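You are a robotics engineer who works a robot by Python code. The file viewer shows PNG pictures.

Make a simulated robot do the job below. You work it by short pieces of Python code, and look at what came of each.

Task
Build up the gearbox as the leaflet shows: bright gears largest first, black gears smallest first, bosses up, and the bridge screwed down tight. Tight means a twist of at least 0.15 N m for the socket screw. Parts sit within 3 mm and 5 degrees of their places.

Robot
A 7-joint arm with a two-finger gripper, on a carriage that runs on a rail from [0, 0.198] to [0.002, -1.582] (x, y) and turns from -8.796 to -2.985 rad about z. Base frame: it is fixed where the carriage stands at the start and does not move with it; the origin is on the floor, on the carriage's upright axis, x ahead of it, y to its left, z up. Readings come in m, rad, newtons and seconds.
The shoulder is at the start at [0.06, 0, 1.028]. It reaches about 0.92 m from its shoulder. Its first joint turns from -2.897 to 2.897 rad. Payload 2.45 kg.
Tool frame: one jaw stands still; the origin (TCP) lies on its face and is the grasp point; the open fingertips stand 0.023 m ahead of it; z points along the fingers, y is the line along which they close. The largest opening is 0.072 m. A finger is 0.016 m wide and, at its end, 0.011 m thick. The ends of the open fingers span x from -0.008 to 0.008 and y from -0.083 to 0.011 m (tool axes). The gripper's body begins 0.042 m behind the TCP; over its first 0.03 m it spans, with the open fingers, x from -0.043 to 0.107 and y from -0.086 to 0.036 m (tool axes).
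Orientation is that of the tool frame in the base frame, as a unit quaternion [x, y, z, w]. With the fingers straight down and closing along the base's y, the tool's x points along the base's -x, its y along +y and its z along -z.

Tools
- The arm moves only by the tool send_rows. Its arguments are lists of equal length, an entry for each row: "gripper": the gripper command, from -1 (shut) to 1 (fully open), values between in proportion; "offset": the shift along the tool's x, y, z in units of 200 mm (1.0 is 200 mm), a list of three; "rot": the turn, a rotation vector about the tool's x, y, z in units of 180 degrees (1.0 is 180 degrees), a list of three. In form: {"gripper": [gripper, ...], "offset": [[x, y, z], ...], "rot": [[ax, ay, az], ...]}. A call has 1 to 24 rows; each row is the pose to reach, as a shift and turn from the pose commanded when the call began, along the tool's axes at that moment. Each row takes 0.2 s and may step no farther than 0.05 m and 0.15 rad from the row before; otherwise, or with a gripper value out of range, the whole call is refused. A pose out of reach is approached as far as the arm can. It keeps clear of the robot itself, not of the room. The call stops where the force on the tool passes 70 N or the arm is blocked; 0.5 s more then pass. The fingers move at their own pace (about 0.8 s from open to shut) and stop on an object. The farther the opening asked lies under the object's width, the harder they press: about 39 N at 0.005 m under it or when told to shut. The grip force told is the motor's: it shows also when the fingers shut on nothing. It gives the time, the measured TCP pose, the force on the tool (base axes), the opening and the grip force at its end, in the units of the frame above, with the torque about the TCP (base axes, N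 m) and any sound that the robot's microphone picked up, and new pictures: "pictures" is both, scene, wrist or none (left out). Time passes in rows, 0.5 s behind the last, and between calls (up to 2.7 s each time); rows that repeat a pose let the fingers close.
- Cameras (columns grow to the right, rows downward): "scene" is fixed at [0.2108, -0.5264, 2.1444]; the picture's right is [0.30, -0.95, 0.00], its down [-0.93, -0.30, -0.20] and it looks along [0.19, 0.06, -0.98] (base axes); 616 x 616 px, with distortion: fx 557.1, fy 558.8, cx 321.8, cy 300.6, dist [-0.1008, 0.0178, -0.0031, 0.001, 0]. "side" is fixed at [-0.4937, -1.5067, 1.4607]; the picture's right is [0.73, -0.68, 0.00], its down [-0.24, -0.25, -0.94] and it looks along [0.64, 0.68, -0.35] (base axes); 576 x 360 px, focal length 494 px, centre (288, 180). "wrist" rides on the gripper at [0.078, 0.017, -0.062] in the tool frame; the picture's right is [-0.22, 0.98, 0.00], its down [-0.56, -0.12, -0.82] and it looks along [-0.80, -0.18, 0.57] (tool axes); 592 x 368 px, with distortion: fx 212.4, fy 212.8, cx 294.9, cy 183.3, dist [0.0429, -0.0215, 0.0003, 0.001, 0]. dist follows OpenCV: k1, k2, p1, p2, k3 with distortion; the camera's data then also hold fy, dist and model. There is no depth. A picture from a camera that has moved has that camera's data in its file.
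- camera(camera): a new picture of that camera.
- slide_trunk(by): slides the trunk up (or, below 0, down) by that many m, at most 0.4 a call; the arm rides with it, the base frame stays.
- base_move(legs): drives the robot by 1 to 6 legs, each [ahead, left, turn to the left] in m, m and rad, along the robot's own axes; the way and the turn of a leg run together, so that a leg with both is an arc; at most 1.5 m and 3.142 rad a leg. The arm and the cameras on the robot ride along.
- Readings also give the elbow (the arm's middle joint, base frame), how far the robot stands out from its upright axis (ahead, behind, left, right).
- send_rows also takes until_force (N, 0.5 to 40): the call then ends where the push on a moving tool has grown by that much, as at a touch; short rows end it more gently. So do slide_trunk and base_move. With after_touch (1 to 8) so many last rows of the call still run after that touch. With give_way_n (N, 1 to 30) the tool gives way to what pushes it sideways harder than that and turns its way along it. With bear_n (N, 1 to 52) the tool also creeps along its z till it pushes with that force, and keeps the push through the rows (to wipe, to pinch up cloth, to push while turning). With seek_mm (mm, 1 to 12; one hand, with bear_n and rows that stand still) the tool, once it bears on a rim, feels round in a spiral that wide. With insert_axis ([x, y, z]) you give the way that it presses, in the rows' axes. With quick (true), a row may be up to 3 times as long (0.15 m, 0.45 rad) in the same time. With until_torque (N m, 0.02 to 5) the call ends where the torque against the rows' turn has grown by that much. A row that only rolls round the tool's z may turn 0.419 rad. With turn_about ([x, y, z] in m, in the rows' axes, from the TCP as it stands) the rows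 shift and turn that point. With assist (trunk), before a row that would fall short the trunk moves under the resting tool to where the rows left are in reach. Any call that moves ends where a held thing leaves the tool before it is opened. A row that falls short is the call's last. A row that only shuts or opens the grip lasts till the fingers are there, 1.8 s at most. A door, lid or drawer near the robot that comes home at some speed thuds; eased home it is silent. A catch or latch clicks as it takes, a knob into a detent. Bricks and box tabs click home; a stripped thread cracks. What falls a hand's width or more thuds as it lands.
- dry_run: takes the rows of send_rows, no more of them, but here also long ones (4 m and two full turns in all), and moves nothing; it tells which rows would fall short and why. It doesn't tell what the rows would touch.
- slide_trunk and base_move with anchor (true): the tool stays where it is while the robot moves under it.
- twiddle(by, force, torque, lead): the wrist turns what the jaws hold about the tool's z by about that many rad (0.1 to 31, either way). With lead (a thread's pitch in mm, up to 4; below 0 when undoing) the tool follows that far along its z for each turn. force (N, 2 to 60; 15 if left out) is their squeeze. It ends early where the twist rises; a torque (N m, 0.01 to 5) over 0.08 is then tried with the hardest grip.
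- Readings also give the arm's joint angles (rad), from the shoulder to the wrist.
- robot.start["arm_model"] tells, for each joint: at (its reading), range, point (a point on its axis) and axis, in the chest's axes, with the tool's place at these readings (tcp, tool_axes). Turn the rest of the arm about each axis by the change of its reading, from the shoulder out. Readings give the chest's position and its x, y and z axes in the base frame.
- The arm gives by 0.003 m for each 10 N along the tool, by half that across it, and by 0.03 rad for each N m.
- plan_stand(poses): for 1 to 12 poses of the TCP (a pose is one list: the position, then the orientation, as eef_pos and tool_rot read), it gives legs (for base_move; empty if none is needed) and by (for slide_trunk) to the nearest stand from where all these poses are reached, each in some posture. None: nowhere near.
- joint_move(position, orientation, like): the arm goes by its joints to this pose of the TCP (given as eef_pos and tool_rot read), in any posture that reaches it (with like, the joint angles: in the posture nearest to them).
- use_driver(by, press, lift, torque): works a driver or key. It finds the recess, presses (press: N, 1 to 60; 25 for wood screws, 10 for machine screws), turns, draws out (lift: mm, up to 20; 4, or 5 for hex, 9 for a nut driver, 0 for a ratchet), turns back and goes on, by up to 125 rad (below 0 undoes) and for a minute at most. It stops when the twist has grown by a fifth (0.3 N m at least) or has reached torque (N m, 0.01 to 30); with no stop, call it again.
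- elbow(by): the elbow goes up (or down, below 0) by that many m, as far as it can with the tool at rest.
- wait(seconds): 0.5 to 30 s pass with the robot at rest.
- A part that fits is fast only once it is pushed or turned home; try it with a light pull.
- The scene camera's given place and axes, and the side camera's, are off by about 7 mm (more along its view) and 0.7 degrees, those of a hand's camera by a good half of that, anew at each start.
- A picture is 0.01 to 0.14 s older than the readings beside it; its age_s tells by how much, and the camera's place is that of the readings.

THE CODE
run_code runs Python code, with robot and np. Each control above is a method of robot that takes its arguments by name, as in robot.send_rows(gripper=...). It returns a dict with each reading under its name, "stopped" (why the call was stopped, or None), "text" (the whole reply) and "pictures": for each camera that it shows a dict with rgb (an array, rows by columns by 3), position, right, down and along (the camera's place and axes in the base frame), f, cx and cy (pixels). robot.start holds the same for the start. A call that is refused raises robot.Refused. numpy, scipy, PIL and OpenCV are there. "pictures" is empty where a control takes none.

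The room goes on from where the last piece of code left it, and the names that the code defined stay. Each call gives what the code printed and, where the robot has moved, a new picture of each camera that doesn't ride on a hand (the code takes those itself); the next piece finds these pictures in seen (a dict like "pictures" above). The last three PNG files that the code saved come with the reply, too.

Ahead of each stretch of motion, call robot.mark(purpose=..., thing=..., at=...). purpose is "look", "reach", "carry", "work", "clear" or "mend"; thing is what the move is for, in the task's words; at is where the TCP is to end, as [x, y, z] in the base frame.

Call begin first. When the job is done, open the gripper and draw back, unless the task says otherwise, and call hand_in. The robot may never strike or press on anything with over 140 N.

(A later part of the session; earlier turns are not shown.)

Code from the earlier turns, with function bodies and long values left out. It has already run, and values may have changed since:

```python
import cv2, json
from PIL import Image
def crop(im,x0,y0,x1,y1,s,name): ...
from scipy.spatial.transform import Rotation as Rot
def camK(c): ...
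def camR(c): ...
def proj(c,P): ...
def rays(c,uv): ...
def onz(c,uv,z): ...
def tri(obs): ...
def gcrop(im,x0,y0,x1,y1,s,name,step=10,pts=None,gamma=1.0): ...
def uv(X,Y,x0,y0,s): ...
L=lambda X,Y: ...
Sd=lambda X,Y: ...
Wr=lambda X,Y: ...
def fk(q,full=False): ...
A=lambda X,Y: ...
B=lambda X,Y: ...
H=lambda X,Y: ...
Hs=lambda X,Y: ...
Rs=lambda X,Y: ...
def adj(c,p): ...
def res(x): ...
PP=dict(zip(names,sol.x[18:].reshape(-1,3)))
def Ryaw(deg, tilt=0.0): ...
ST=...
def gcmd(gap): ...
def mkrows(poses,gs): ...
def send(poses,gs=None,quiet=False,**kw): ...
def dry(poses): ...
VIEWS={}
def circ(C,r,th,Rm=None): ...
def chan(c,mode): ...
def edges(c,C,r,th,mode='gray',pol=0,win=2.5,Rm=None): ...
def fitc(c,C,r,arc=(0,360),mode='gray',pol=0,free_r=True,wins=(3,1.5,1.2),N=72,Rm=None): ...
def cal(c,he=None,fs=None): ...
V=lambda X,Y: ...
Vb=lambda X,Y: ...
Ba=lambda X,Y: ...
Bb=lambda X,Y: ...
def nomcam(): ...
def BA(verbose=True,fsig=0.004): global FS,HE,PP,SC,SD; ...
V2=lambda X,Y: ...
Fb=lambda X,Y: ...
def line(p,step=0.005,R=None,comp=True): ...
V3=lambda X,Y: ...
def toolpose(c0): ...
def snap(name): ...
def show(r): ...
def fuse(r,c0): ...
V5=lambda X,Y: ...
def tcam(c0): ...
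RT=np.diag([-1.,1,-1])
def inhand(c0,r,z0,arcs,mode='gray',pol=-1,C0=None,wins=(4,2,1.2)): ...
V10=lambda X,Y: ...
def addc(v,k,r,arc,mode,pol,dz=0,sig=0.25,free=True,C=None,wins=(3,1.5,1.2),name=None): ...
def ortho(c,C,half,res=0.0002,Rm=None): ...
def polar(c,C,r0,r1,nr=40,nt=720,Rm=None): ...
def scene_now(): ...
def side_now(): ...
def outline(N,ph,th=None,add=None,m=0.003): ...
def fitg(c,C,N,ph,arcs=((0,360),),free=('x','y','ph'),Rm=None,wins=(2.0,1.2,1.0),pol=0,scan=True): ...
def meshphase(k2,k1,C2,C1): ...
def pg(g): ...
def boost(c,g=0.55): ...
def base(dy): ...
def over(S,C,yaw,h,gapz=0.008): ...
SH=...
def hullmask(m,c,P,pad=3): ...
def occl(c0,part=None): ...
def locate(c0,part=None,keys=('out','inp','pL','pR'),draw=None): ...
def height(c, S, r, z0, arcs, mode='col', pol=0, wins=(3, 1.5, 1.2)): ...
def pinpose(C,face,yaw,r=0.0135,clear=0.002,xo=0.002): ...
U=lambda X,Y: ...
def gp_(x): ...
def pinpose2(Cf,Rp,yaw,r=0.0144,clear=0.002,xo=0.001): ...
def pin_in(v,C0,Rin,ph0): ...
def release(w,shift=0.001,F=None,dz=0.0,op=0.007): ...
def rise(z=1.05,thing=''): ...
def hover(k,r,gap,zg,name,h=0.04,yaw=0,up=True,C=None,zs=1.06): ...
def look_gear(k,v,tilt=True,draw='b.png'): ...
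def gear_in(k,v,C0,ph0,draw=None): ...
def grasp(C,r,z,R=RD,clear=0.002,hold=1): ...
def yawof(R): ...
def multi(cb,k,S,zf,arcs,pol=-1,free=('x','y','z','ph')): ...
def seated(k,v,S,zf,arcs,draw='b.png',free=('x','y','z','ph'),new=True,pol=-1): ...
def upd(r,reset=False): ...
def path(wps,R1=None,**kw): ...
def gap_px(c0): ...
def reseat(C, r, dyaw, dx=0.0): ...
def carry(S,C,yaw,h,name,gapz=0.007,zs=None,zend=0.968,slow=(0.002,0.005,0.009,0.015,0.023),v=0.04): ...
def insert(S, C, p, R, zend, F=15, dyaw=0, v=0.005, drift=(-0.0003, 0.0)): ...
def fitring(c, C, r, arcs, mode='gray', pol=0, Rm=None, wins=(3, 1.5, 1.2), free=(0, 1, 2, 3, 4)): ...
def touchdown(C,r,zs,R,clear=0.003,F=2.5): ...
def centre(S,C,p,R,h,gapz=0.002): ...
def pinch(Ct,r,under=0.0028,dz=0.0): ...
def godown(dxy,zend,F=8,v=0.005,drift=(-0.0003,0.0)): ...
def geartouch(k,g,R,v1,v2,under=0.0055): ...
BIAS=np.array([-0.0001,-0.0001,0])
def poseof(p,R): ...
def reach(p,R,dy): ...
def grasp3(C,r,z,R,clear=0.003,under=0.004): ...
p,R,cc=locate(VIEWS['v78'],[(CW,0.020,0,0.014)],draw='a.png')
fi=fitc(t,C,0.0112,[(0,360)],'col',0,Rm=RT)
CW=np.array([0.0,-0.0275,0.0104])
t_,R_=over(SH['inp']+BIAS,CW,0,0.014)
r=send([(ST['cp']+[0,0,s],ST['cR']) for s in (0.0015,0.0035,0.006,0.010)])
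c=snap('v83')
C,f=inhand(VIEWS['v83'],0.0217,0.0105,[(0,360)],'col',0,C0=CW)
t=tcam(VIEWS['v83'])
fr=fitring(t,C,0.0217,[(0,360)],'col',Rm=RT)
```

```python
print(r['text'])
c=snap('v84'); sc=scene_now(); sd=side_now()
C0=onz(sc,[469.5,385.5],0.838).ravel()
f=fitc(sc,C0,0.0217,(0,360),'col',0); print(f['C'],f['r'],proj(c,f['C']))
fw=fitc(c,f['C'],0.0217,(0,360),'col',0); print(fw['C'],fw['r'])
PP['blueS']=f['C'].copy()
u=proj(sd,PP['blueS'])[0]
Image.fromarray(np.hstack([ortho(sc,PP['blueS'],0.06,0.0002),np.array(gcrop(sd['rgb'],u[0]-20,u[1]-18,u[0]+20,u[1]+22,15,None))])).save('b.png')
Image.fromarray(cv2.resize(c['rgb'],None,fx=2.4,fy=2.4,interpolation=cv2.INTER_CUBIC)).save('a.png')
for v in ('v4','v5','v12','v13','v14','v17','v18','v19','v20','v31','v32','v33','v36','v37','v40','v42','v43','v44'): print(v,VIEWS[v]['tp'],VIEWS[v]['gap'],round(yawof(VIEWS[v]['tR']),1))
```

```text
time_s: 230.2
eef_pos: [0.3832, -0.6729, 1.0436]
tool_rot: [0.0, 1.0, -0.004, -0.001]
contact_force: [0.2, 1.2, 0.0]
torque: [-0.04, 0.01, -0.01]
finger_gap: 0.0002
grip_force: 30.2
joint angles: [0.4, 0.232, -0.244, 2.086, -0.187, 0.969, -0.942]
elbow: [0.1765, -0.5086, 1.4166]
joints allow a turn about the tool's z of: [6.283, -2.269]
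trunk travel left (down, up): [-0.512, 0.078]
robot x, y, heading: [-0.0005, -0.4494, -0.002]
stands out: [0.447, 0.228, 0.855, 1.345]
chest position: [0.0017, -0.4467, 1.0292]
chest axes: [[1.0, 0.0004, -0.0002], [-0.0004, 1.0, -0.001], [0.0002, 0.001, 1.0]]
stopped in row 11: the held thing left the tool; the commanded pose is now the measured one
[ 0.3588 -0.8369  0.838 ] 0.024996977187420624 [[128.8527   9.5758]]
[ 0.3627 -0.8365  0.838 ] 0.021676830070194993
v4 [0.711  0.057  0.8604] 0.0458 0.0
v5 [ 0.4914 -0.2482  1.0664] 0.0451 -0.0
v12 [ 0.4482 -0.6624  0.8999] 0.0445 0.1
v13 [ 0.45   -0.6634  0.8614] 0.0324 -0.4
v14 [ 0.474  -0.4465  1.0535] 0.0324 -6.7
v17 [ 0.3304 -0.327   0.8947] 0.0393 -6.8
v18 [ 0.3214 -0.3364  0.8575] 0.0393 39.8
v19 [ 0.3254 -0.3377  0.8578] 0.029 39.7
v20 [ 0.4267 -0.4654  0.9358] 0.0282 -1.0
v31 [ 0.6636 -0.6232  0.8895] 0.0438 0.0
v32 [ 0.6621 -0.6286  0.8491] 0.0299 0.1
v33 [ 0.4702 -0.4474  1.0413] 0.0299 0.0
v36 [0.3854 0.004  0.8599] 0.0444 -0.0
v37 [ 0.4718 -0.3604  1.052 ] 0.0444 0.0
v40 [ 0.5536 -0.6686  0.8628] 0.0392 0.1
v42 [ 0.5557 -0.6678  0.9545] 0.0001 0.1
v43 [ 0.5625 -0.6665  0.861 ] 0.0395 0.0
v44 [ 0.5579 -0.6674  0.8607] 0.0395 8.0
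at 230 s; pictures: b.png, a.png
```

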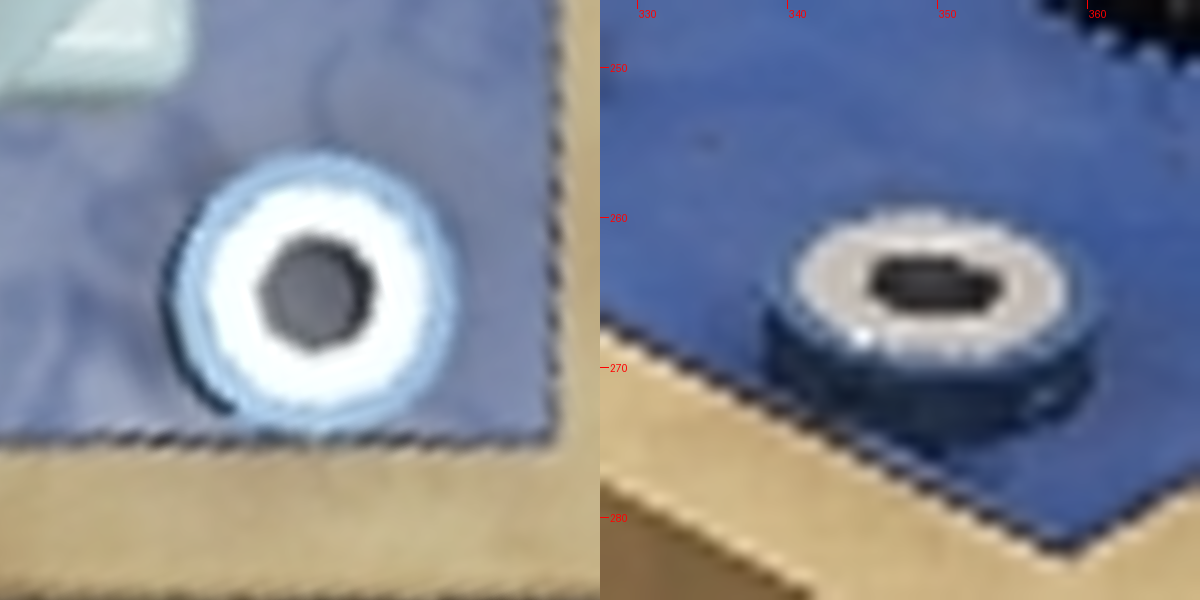

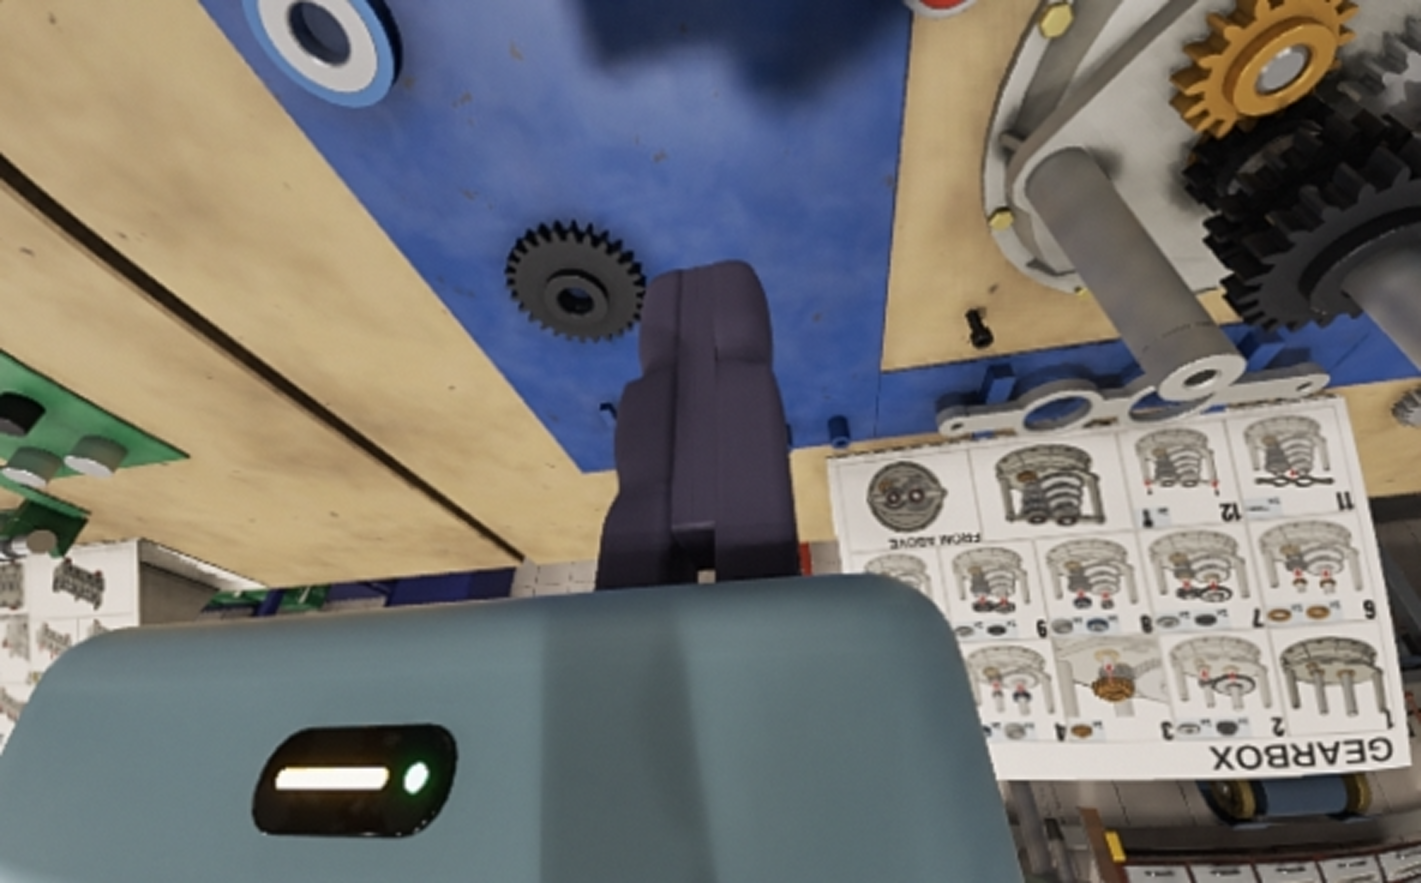

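```python
PP['blueS']=np.array([0.361,-0.839,0.838]); R=Ryaw(0)
ST['ep']=np.array([-0.0072,0.0025,-0.001]); ST['cp']=ST['p']-np.array([-0.0062,0.0012,-0.0005])
hv=np.array([0.361,-0.839+0.032,0.884])
robot.mark(purpose='mend',thing='small-bore blue pulley',at=[0.361,-0.811,0.849])
r=send(path([[hv[0],hv[1],0.96],hv],R,rc=0.06,vend=0.012),gcmd(0.0715))
c=snap('v85')
f=fitc(c,PP['blueS'],0.0217,[(0,360)],'col',0,wins=(5,2,1.2)); print(f['C'],f['r'],f['rms'])
fr=fitring(c,f['C'],0.0217,[(0,360)],'col'); print(fr['C'],fr['tilt'])
gcrop(c['rgb'],150,10,340,170,7,'a.png',pts=list(f['fit']))
assert abs(f['r']-0.0217)<0.0006 and f['rms']<0.3
ST['ep']=ST['p']-ST['cp']
r=grasp(f['C'],0.028,0.8495,R,clear=0.003,hold=2)
c=snap('v86'); C,f=inhand(VIEWS['v86'],0.0217,0.0115,[(0,360)],'col',0,C0=[0,-0.027,0.0115]); print(C,f['rms'])
gcrop(boost(c,0.7)['rgb'],150,50,340,200,7,'b.png',pts=list(f['fit']))
```

```text
t 232.1 p [ 0.3623 -0.8098  0.8848] err [-5.9 -0.3 -0.2] rv [-0.07  0.06  0.06] F [0.1, -0.2, -0.2] T [0.0, -0.02, 0.02] gap 0.0717 gf 0.0 q [0.737, 0.661, -0.185, 1.965, 0.058, 0.618, -1.23]
[ 0.3594 -0.839   0.838 ] 0.021634754979471572 0.18305548455093423
[ 0.3598 -0.8394  0.8371] [-0.1844 -1.137 ]
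t 234.8 p [ 0.3596 -0.8119  0.849 ] err [-5.6 -1.1 -0.7] rv [-0.11  0.05  0.07] F [-0.28, 0.03, 0.28] T [0.0, 0.04, -0.04] gap 0.0539 gf 38.0 q [0.766, 0.731, -0.157, 1.974, 0.098, 0.522, -1.225]
[ 0.0001 -0.0272  0.0106] 0.17308704916055606
at 235 s; pictures: scene, side, a.png, b.png
```

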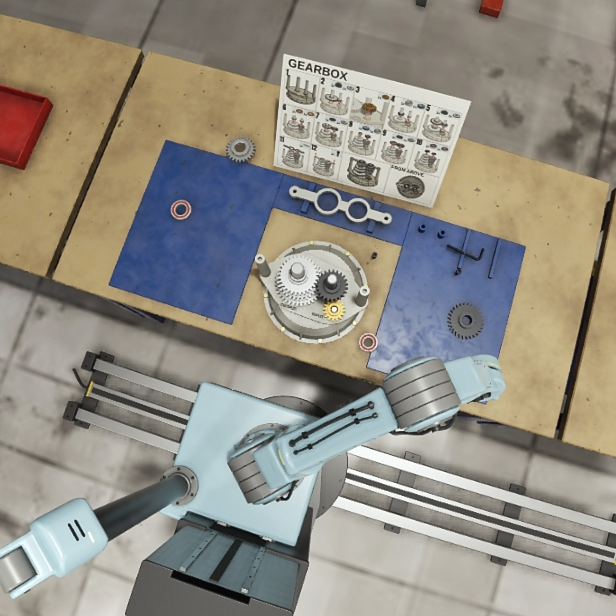

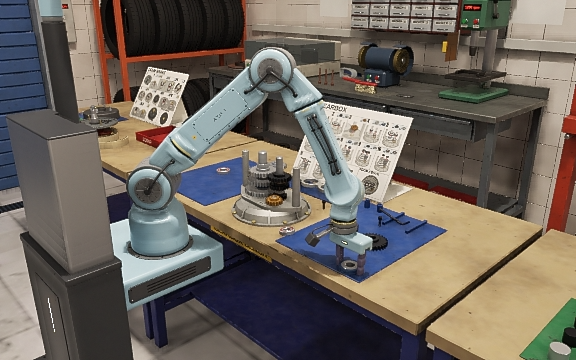

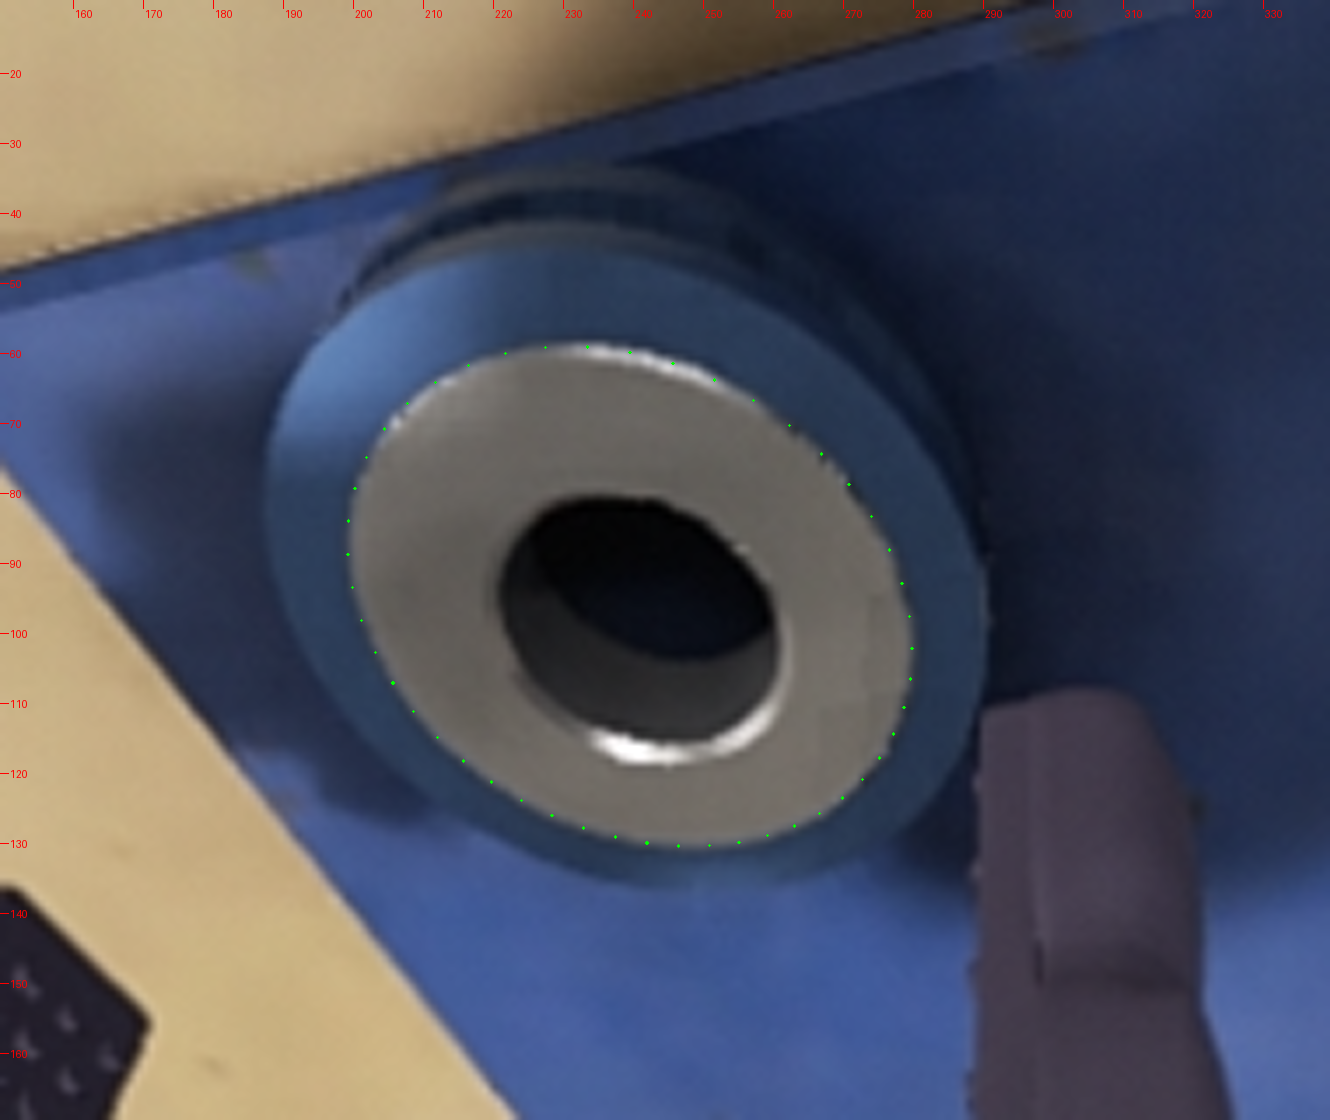

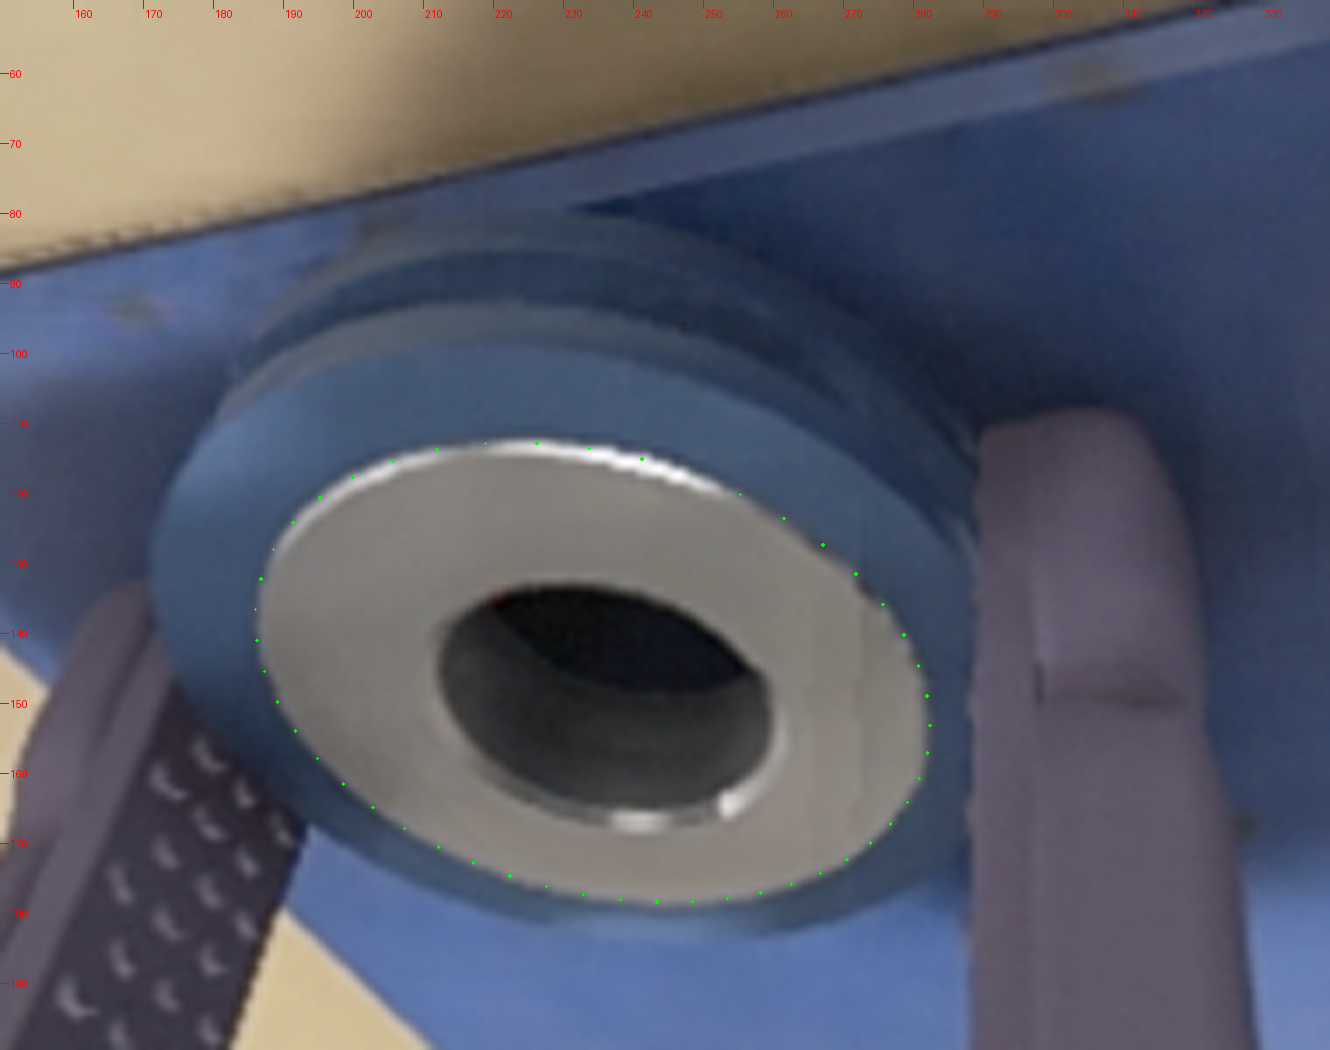

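```python
CW=C.copy()
r=reseat(CW,0.0278,9.5); print(r['finger_gap'])
c=snap('v87'); C,f=inhand(VIEWS['v87'],0.0217,0.0115,[(0,360)],'col',0,C0=CW); print(C,f['rms'])
```

```text
t 236.8 p [ 0.3547 -0.8113  0.8485] err [-5.9 -0.4 -1.2] rv [-0.21  0.14  9.51] F [0.31, -0.27, -0.11] T [0.03, -0.01, -0.01] gap 0.0552 gf 38.2 q [0.805, 0.726, -0.113, 1.986, 0.037, 0.506, -1.333]
0.0552
[ 0.0001 -0.0277  0.0103] 0.08679856405573298
at 237 s; pictures: scene, side
```

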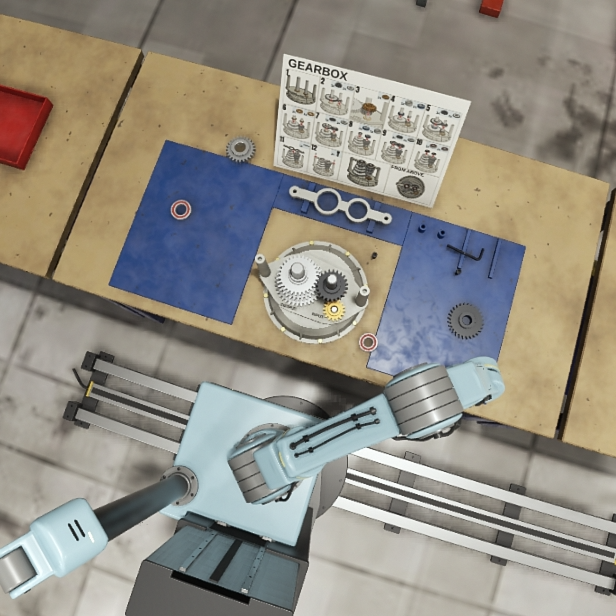

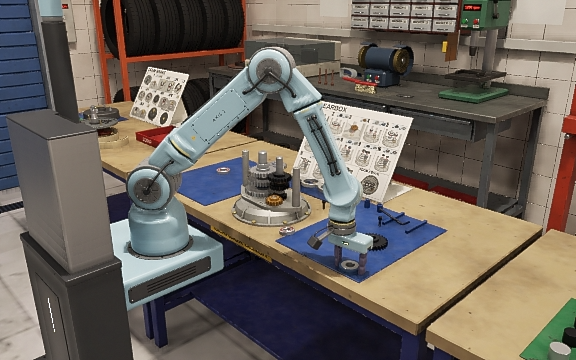

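```python
def reseat(C,r,dyaw,g1=-1):
    R0=ST['cR']; piv=ST['cp']+R0@np.array([C[0],C[1],0]); n=int(np.ceil(abs(dyaw)/8.0))
    Rs=[Rot.from_euler('z',dyaw*(i+1)/n,degrees=True).as_matrix()@R0 for i in range(n)]
    ps=[(ST['cp']+R0[:,1]*0.0015,R0)]+[(piv+Rk@np.array([0,r+0.002,0]),Rk) for Rk in Rs]; e=(piv+Rs[-1]@np.array([0,r-0.0002,0]),Rs[-1])
    go=gcmd(2*r+0.006)
    return send(ps+[e]*4,[go]*(len(ps)+1)+[g1]*3)
r=reseat(C,0.0272,-19); print(r['finger_gap'])
c=snap('v88'); C,f=inhand(VIEWS['v88'],0.0217,0.0115,[(0,360)],'col',0,C0=[0,-0.026,0.0105]); print(C,f['rms'])
gcrop(boost(c,0.7)['rgb'],150,50,340,200,7,'b.png',pts=list(f['fit']))
```

```text
t 239.2 p [ 0.3645 -0.8129  0.8494] err [-5.1 -1.4 -0.3] rv [-0.05 -0.07 -9.49] F [0.11, 0.26, -0.1] T [0.02, -0.04, -0.01] gap 0.0513 gf 37.5 q [0.738, 0.737, -0.188, 1.962, 0.15, 0.539, -1.107]
0.0513
[ 0.0002 -0.0258  0.012 ] 0.1616705300105994
at 239 s; pictures: scene, side, b.png
```

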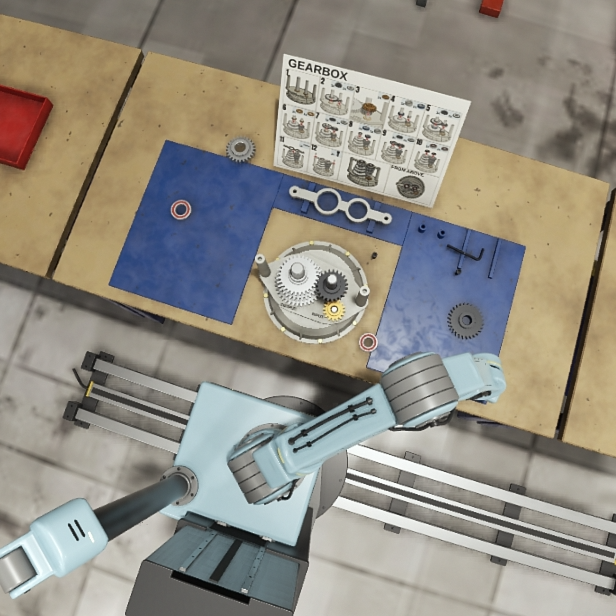

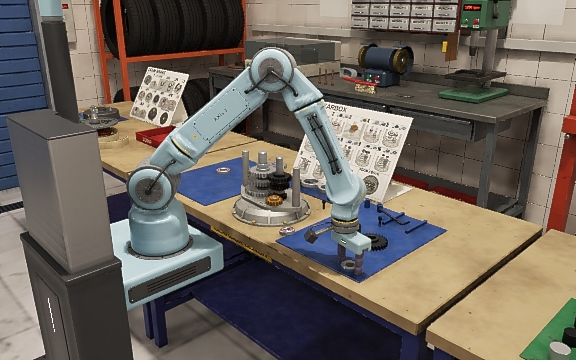

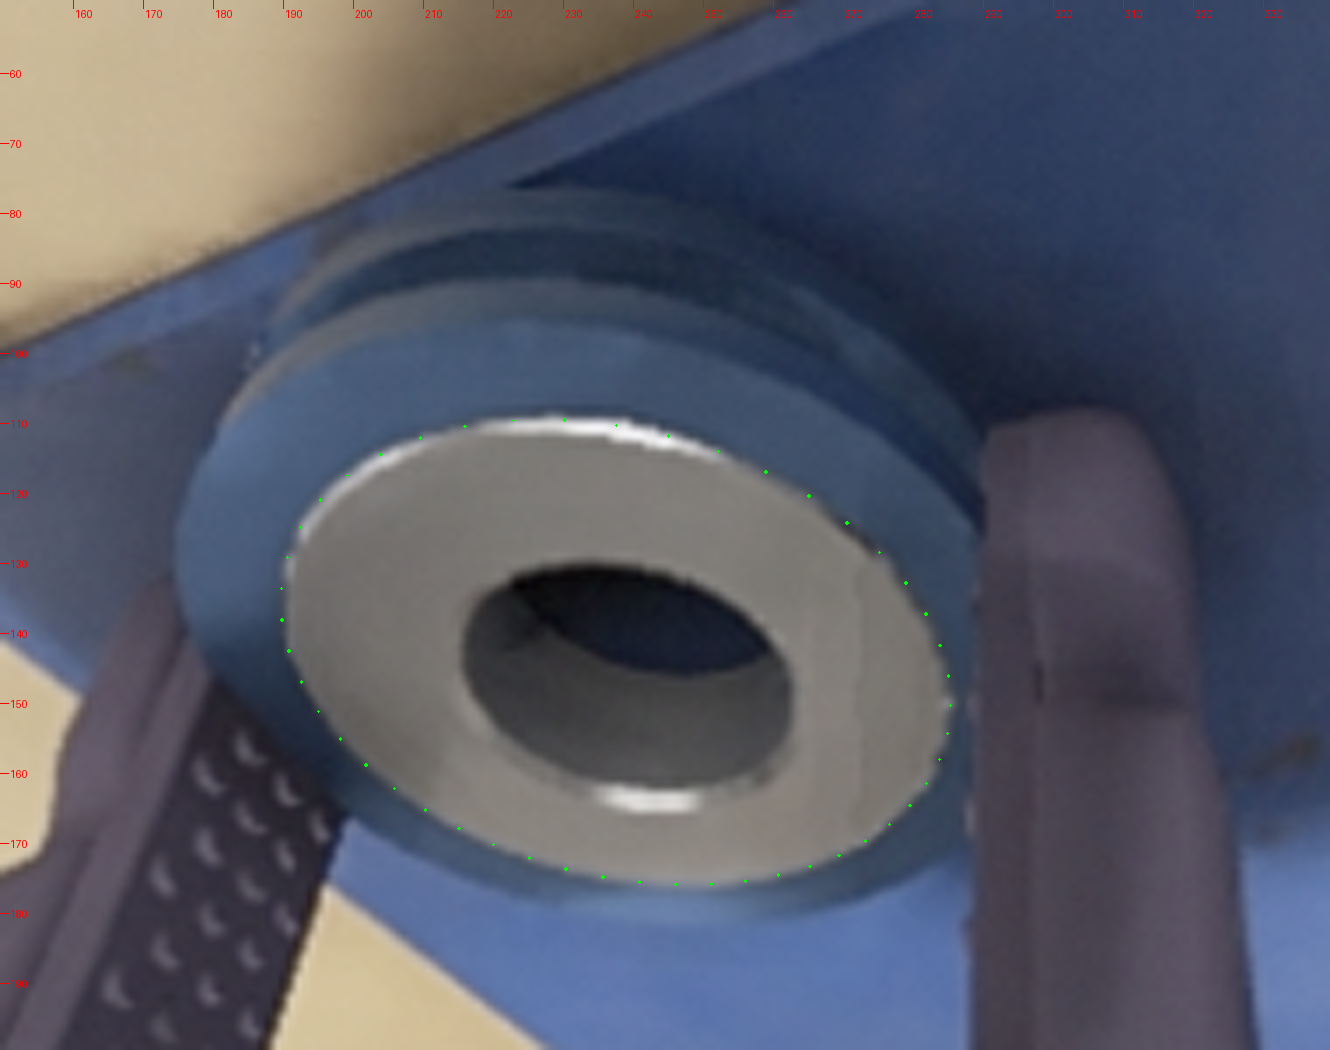

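```python
CW=np.array([0.0002,-0.0258,0.0119])
ST['ep']=np.array([-0.0045,-0.002,-0.0003])
r=carry(SH['inp']+BIAS,CW,-3,0.014,'small-bore blue pulley',gapz=0.006,zend=0.98,v=0.04); assert not r['stopped']
c=snap('v89')
C,f=inhand(VIEWS['v89'],0.0217,0.0105,[(0,360)],'col',0,C0=CW); print(C,f['rms'])
p,R,cc=locate(VIEWS['v89'],[(CW,0.029,0,0.014)],draw='a.png'); print(p+R@CW-SH['inp'])
```

```text
22 rows
t 243.9 p [ 0.472  -0.4368  1.038 ] err [-5.5 -2.6 -0.7] rv [ 0.04 -0.02 -3.03] F [-0.5, -0.3, -1.8] T [0.07, 0.0, 0.0] gap 0.0513 gf 37.8 q [-0.106, 0.274, -0.098, 2.037, -0.22, 0.97, -0.216]
[-0.001  -0.0265  0.0128] 0.09891818871563618
locate: shift mm [-0.2  -0.93  1.19] rot [ 0.09 -0.02 -0.04] [('out', 66), ('out', 37), ('pL', 31), ('pR', 64)] med px 0.14
[-0.0013 -0.0016  0.0208]
at 244 s; pictures: scene, side, a.png
```

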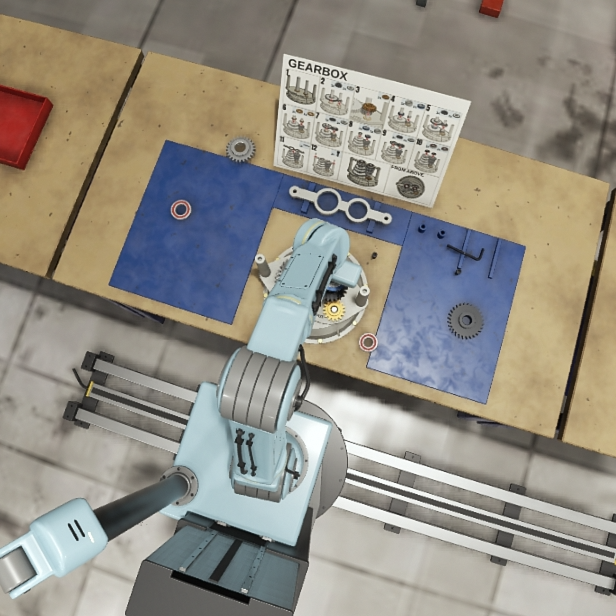

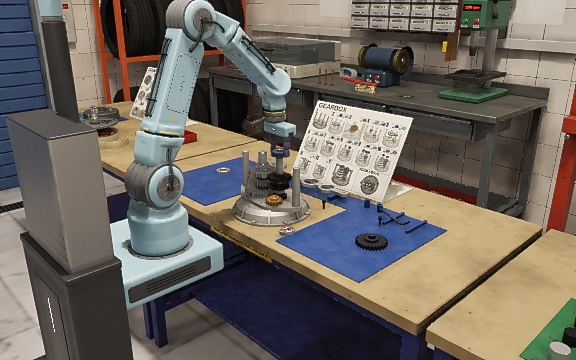

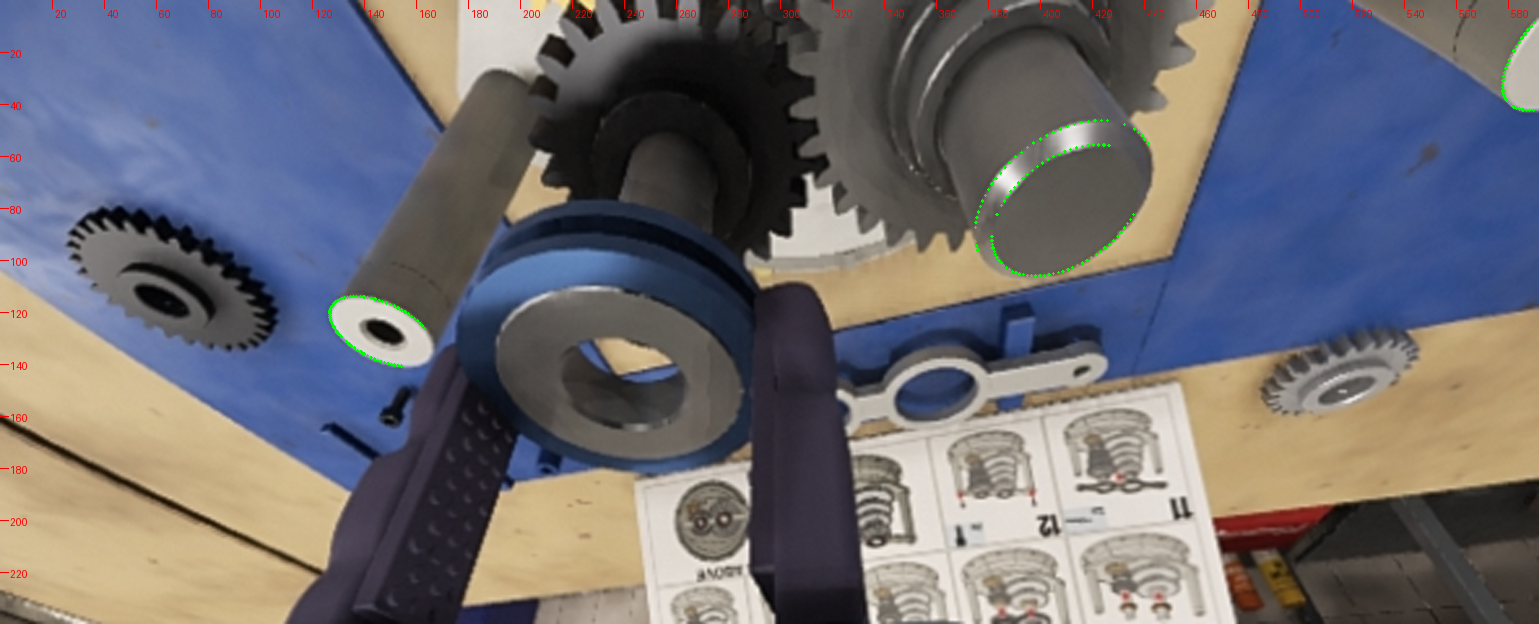

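```python
CW=np.array([0.0,-0.0259,0.012])
ST['ep']=p-ST['cp']
r=insert(SH['inp'],CW,p,R,0.9795,F=12,drift=(-0.0005,0))
c=snap('v90'); C,f=inhand(VIEWS['v90'],0.0217,0.0105,[(100,260)],'col',0,C0=CW); print(C,f['rms'],ST['p']+ST['R']@CW)
gcrop(boost(c,0.7)['rgb'],120,0,400,200,5,'a.png')
```

```text
correction [0.9798 1.6188]
t 245.5 p [ 0.4729 -0.4347  1.0306] err [-5.7 -3.5  0.5] rv [-0.11  0.13 -3.19] F [-2.0, -0.1, 0.5] T [-0.02, 0.05, -0.07] gap 0.0513 gf 37.9 q [-0.115, 0.291, -0.099, 2.04, -0.22, 0.953, -0.195]
   > stopped in row 5: the force on the tool changed by as much as was asked; the commanded pose now lies on the row's line, as far along as the tool got
[-0.001  -0.0271  0.0138] 0.2317504740741234 [ 0.4714 -0.4606  1.0186]
at 245 s; pictures: scene, side, a.png
```

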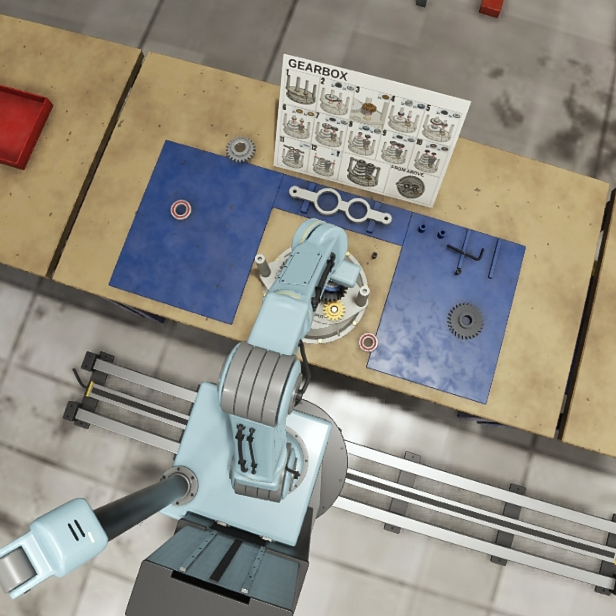

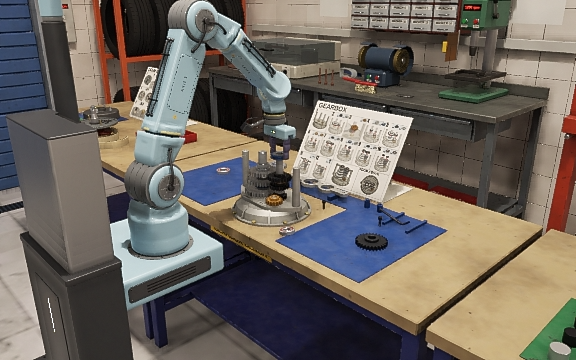

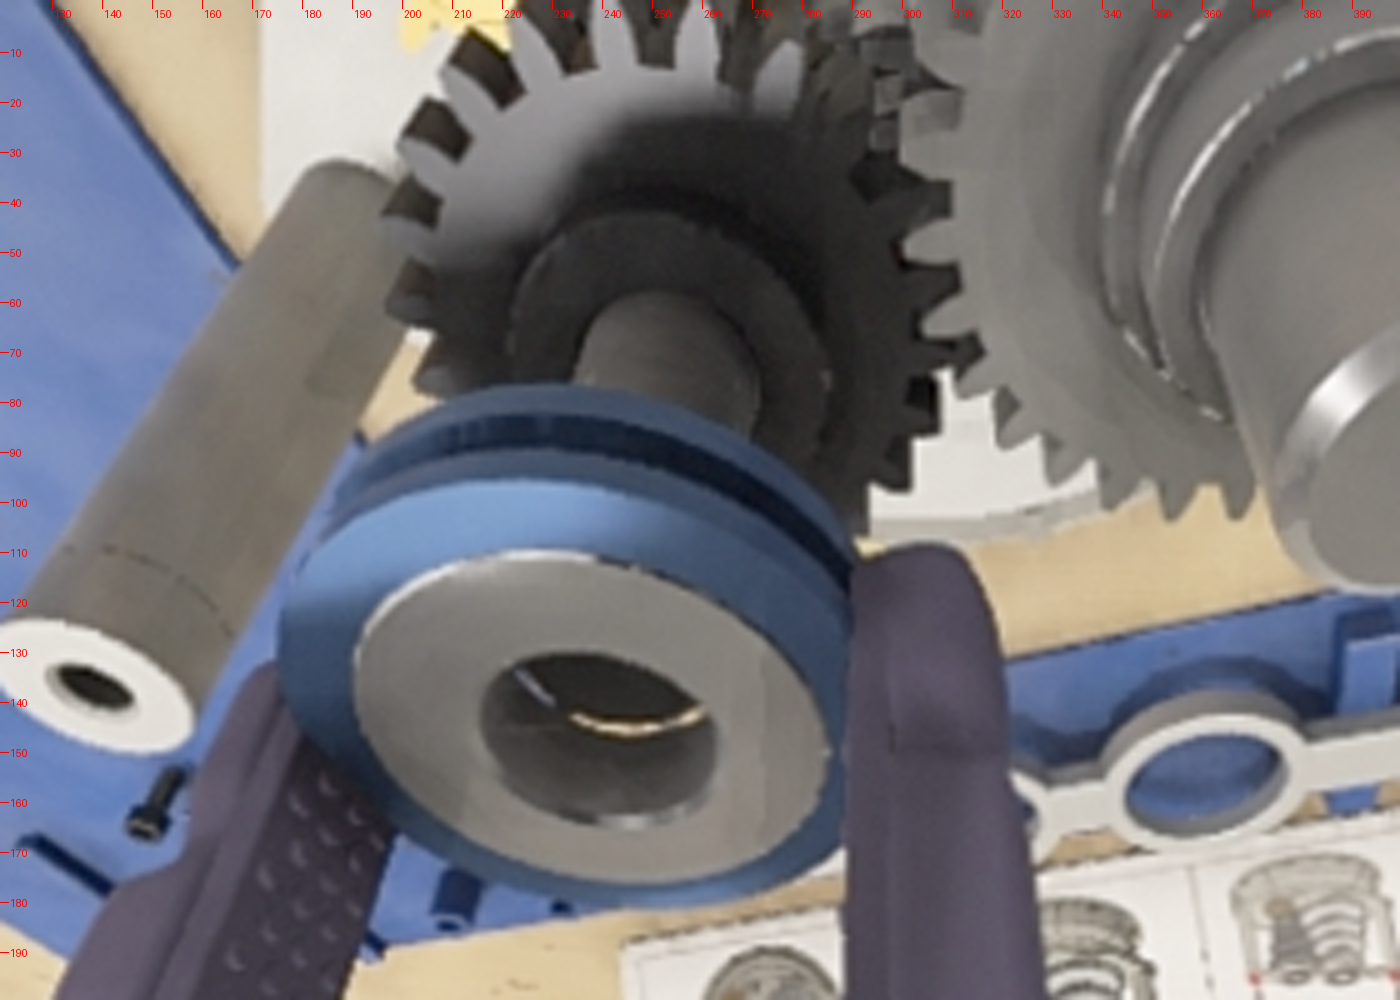

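```python
BIAS=np.array([-0.0006,-0.0001,0])
r=godown([-0.0009,0.0],0.9795,F=12,drift=(-0.0005,0))
c=snap('v91'); print(ST['p']+ST['R']@CW)
gcrop(boost(c,0.7)['rgb'],120,0,400,200,5,'a.png')
```

```text
t 248.4 p [ 0.4732 -0.4349  0.9811] err [-4.1 -3.8  2.2] rv [-0.2  -0.05 -3.15] F [-2.7, -4.3, 7.3] T [-0.08, 0.03, -0.02] gap 0.0513 gf 38.1 q [-0.106, 0.37, -0.091, 2.108, -0.155, 0.768, -0.159]
[ 0.4718 -0.4608  0.9692]
at 248 s; pictures: scene, side, a.png
```

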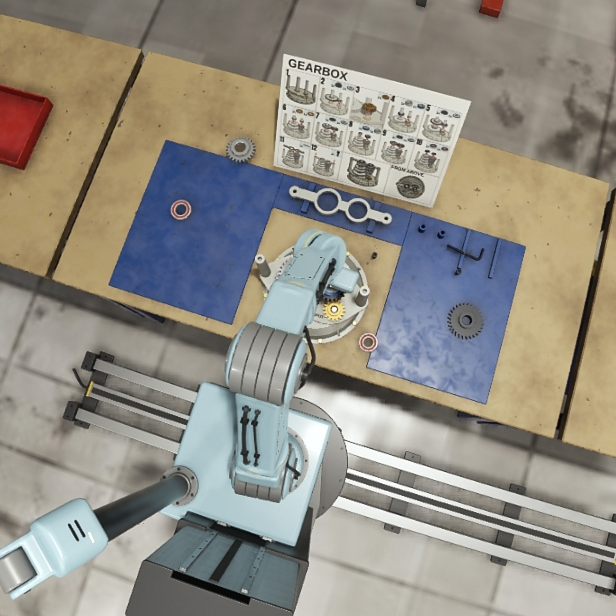

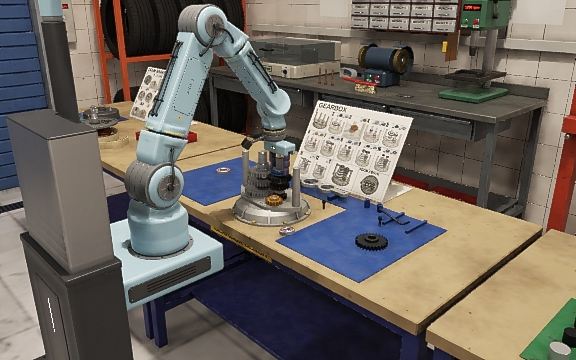

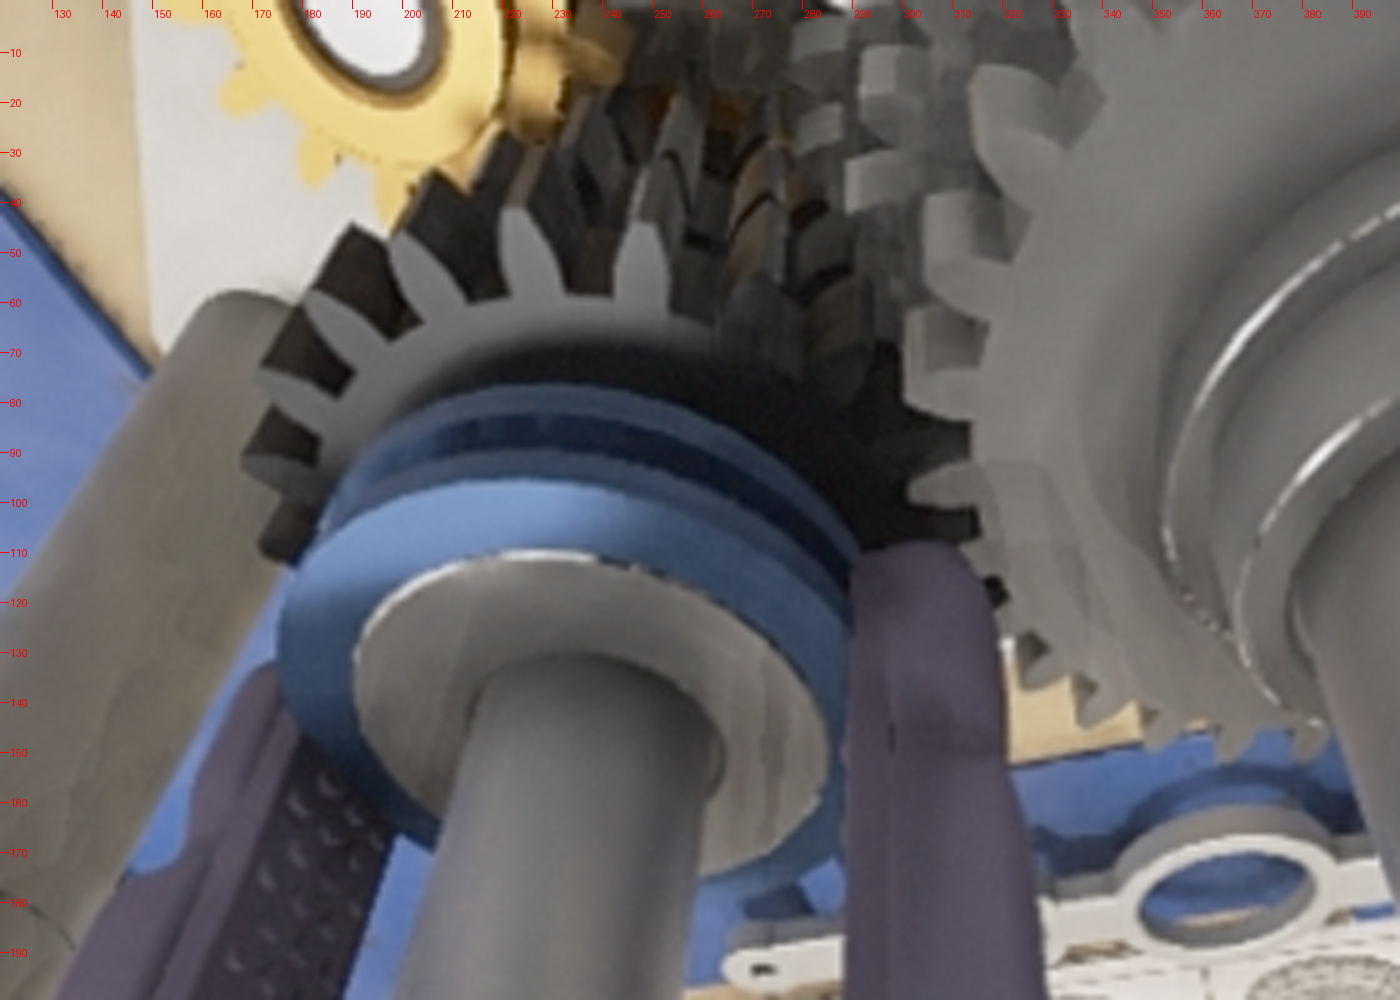

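```python
robot.mark(purpose='clear',thing='small-bore blue pulley',at=[float(x) for x in ST['p']])
r=release(0.055,shift=0.0035,dz=0.002)
c=snap('v92'); print(height(c,SH['inp'],0.0217,0.969,[(110,250)]))
ST['ep']=ST['p']-ST['cp']
r=hover('B4',0.020,0.052,0.861,'largest black gear',yaw=-3,h=0.03)
f,g=look_gear('B4','v93')
```

```text
t 249.5 p [ 0.4731 -0.4313  0.9799] err [-3.9 -2.9 -1.1] rv [ 0.01 -0.07 -3.05] F [0.2, 0.2, 0.9] T [-0.01, -0.03, 0.01] gap 0.062 gf 0.1 q [-0.105, 0.374, -0.082, 2.107, -0.143, 0.768, -0.164]
(np.float64(0.969), 0.36)
t 252.8 p [ 0.5096 -0.767   0.8932] err [-5.6 -2.8  1.1] rv [ 0.09 -0.05 -3.  ] F [-1.2, -0.2, 0.7] T [0.02, 0.01, 0.03] gap 0.0522 gf 0.1 q [0.525, 0.775, -0.145, 1.656, -0.059, 0.841, -0.916]
boss [ 0.5104 -0.7917  0.8439] 0.0201 0.1 bore [ 0.5103 -0.7914  0.8439] 0.0114
{'C': array([ 0.51  , -0.7915,  0.837 ]), 'ph': np.float64(6.220066972720401), 'prm': {'x': -0.39, 'y': 0.26, 'z': 0.6, 'ph': -4.87}, 'rms': 0.14, 'n': 215, 'scan': (np.float64(6.23), np.float64(4.11))}
{'C': array([ 0.51  , -0.7915,  0.837 ]), 'ph': np.float64(6.173243260472276), 'prm': {'x': -0.03, 'y': 0.01, 'z': 0.02, 'ph': -0.03, 'rx': -0.05, 'ry': 0.12}, 'rms': 0.14, 'n': 216, 'scan': None}
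at 253 s; pictures: scene, side, b.png
```

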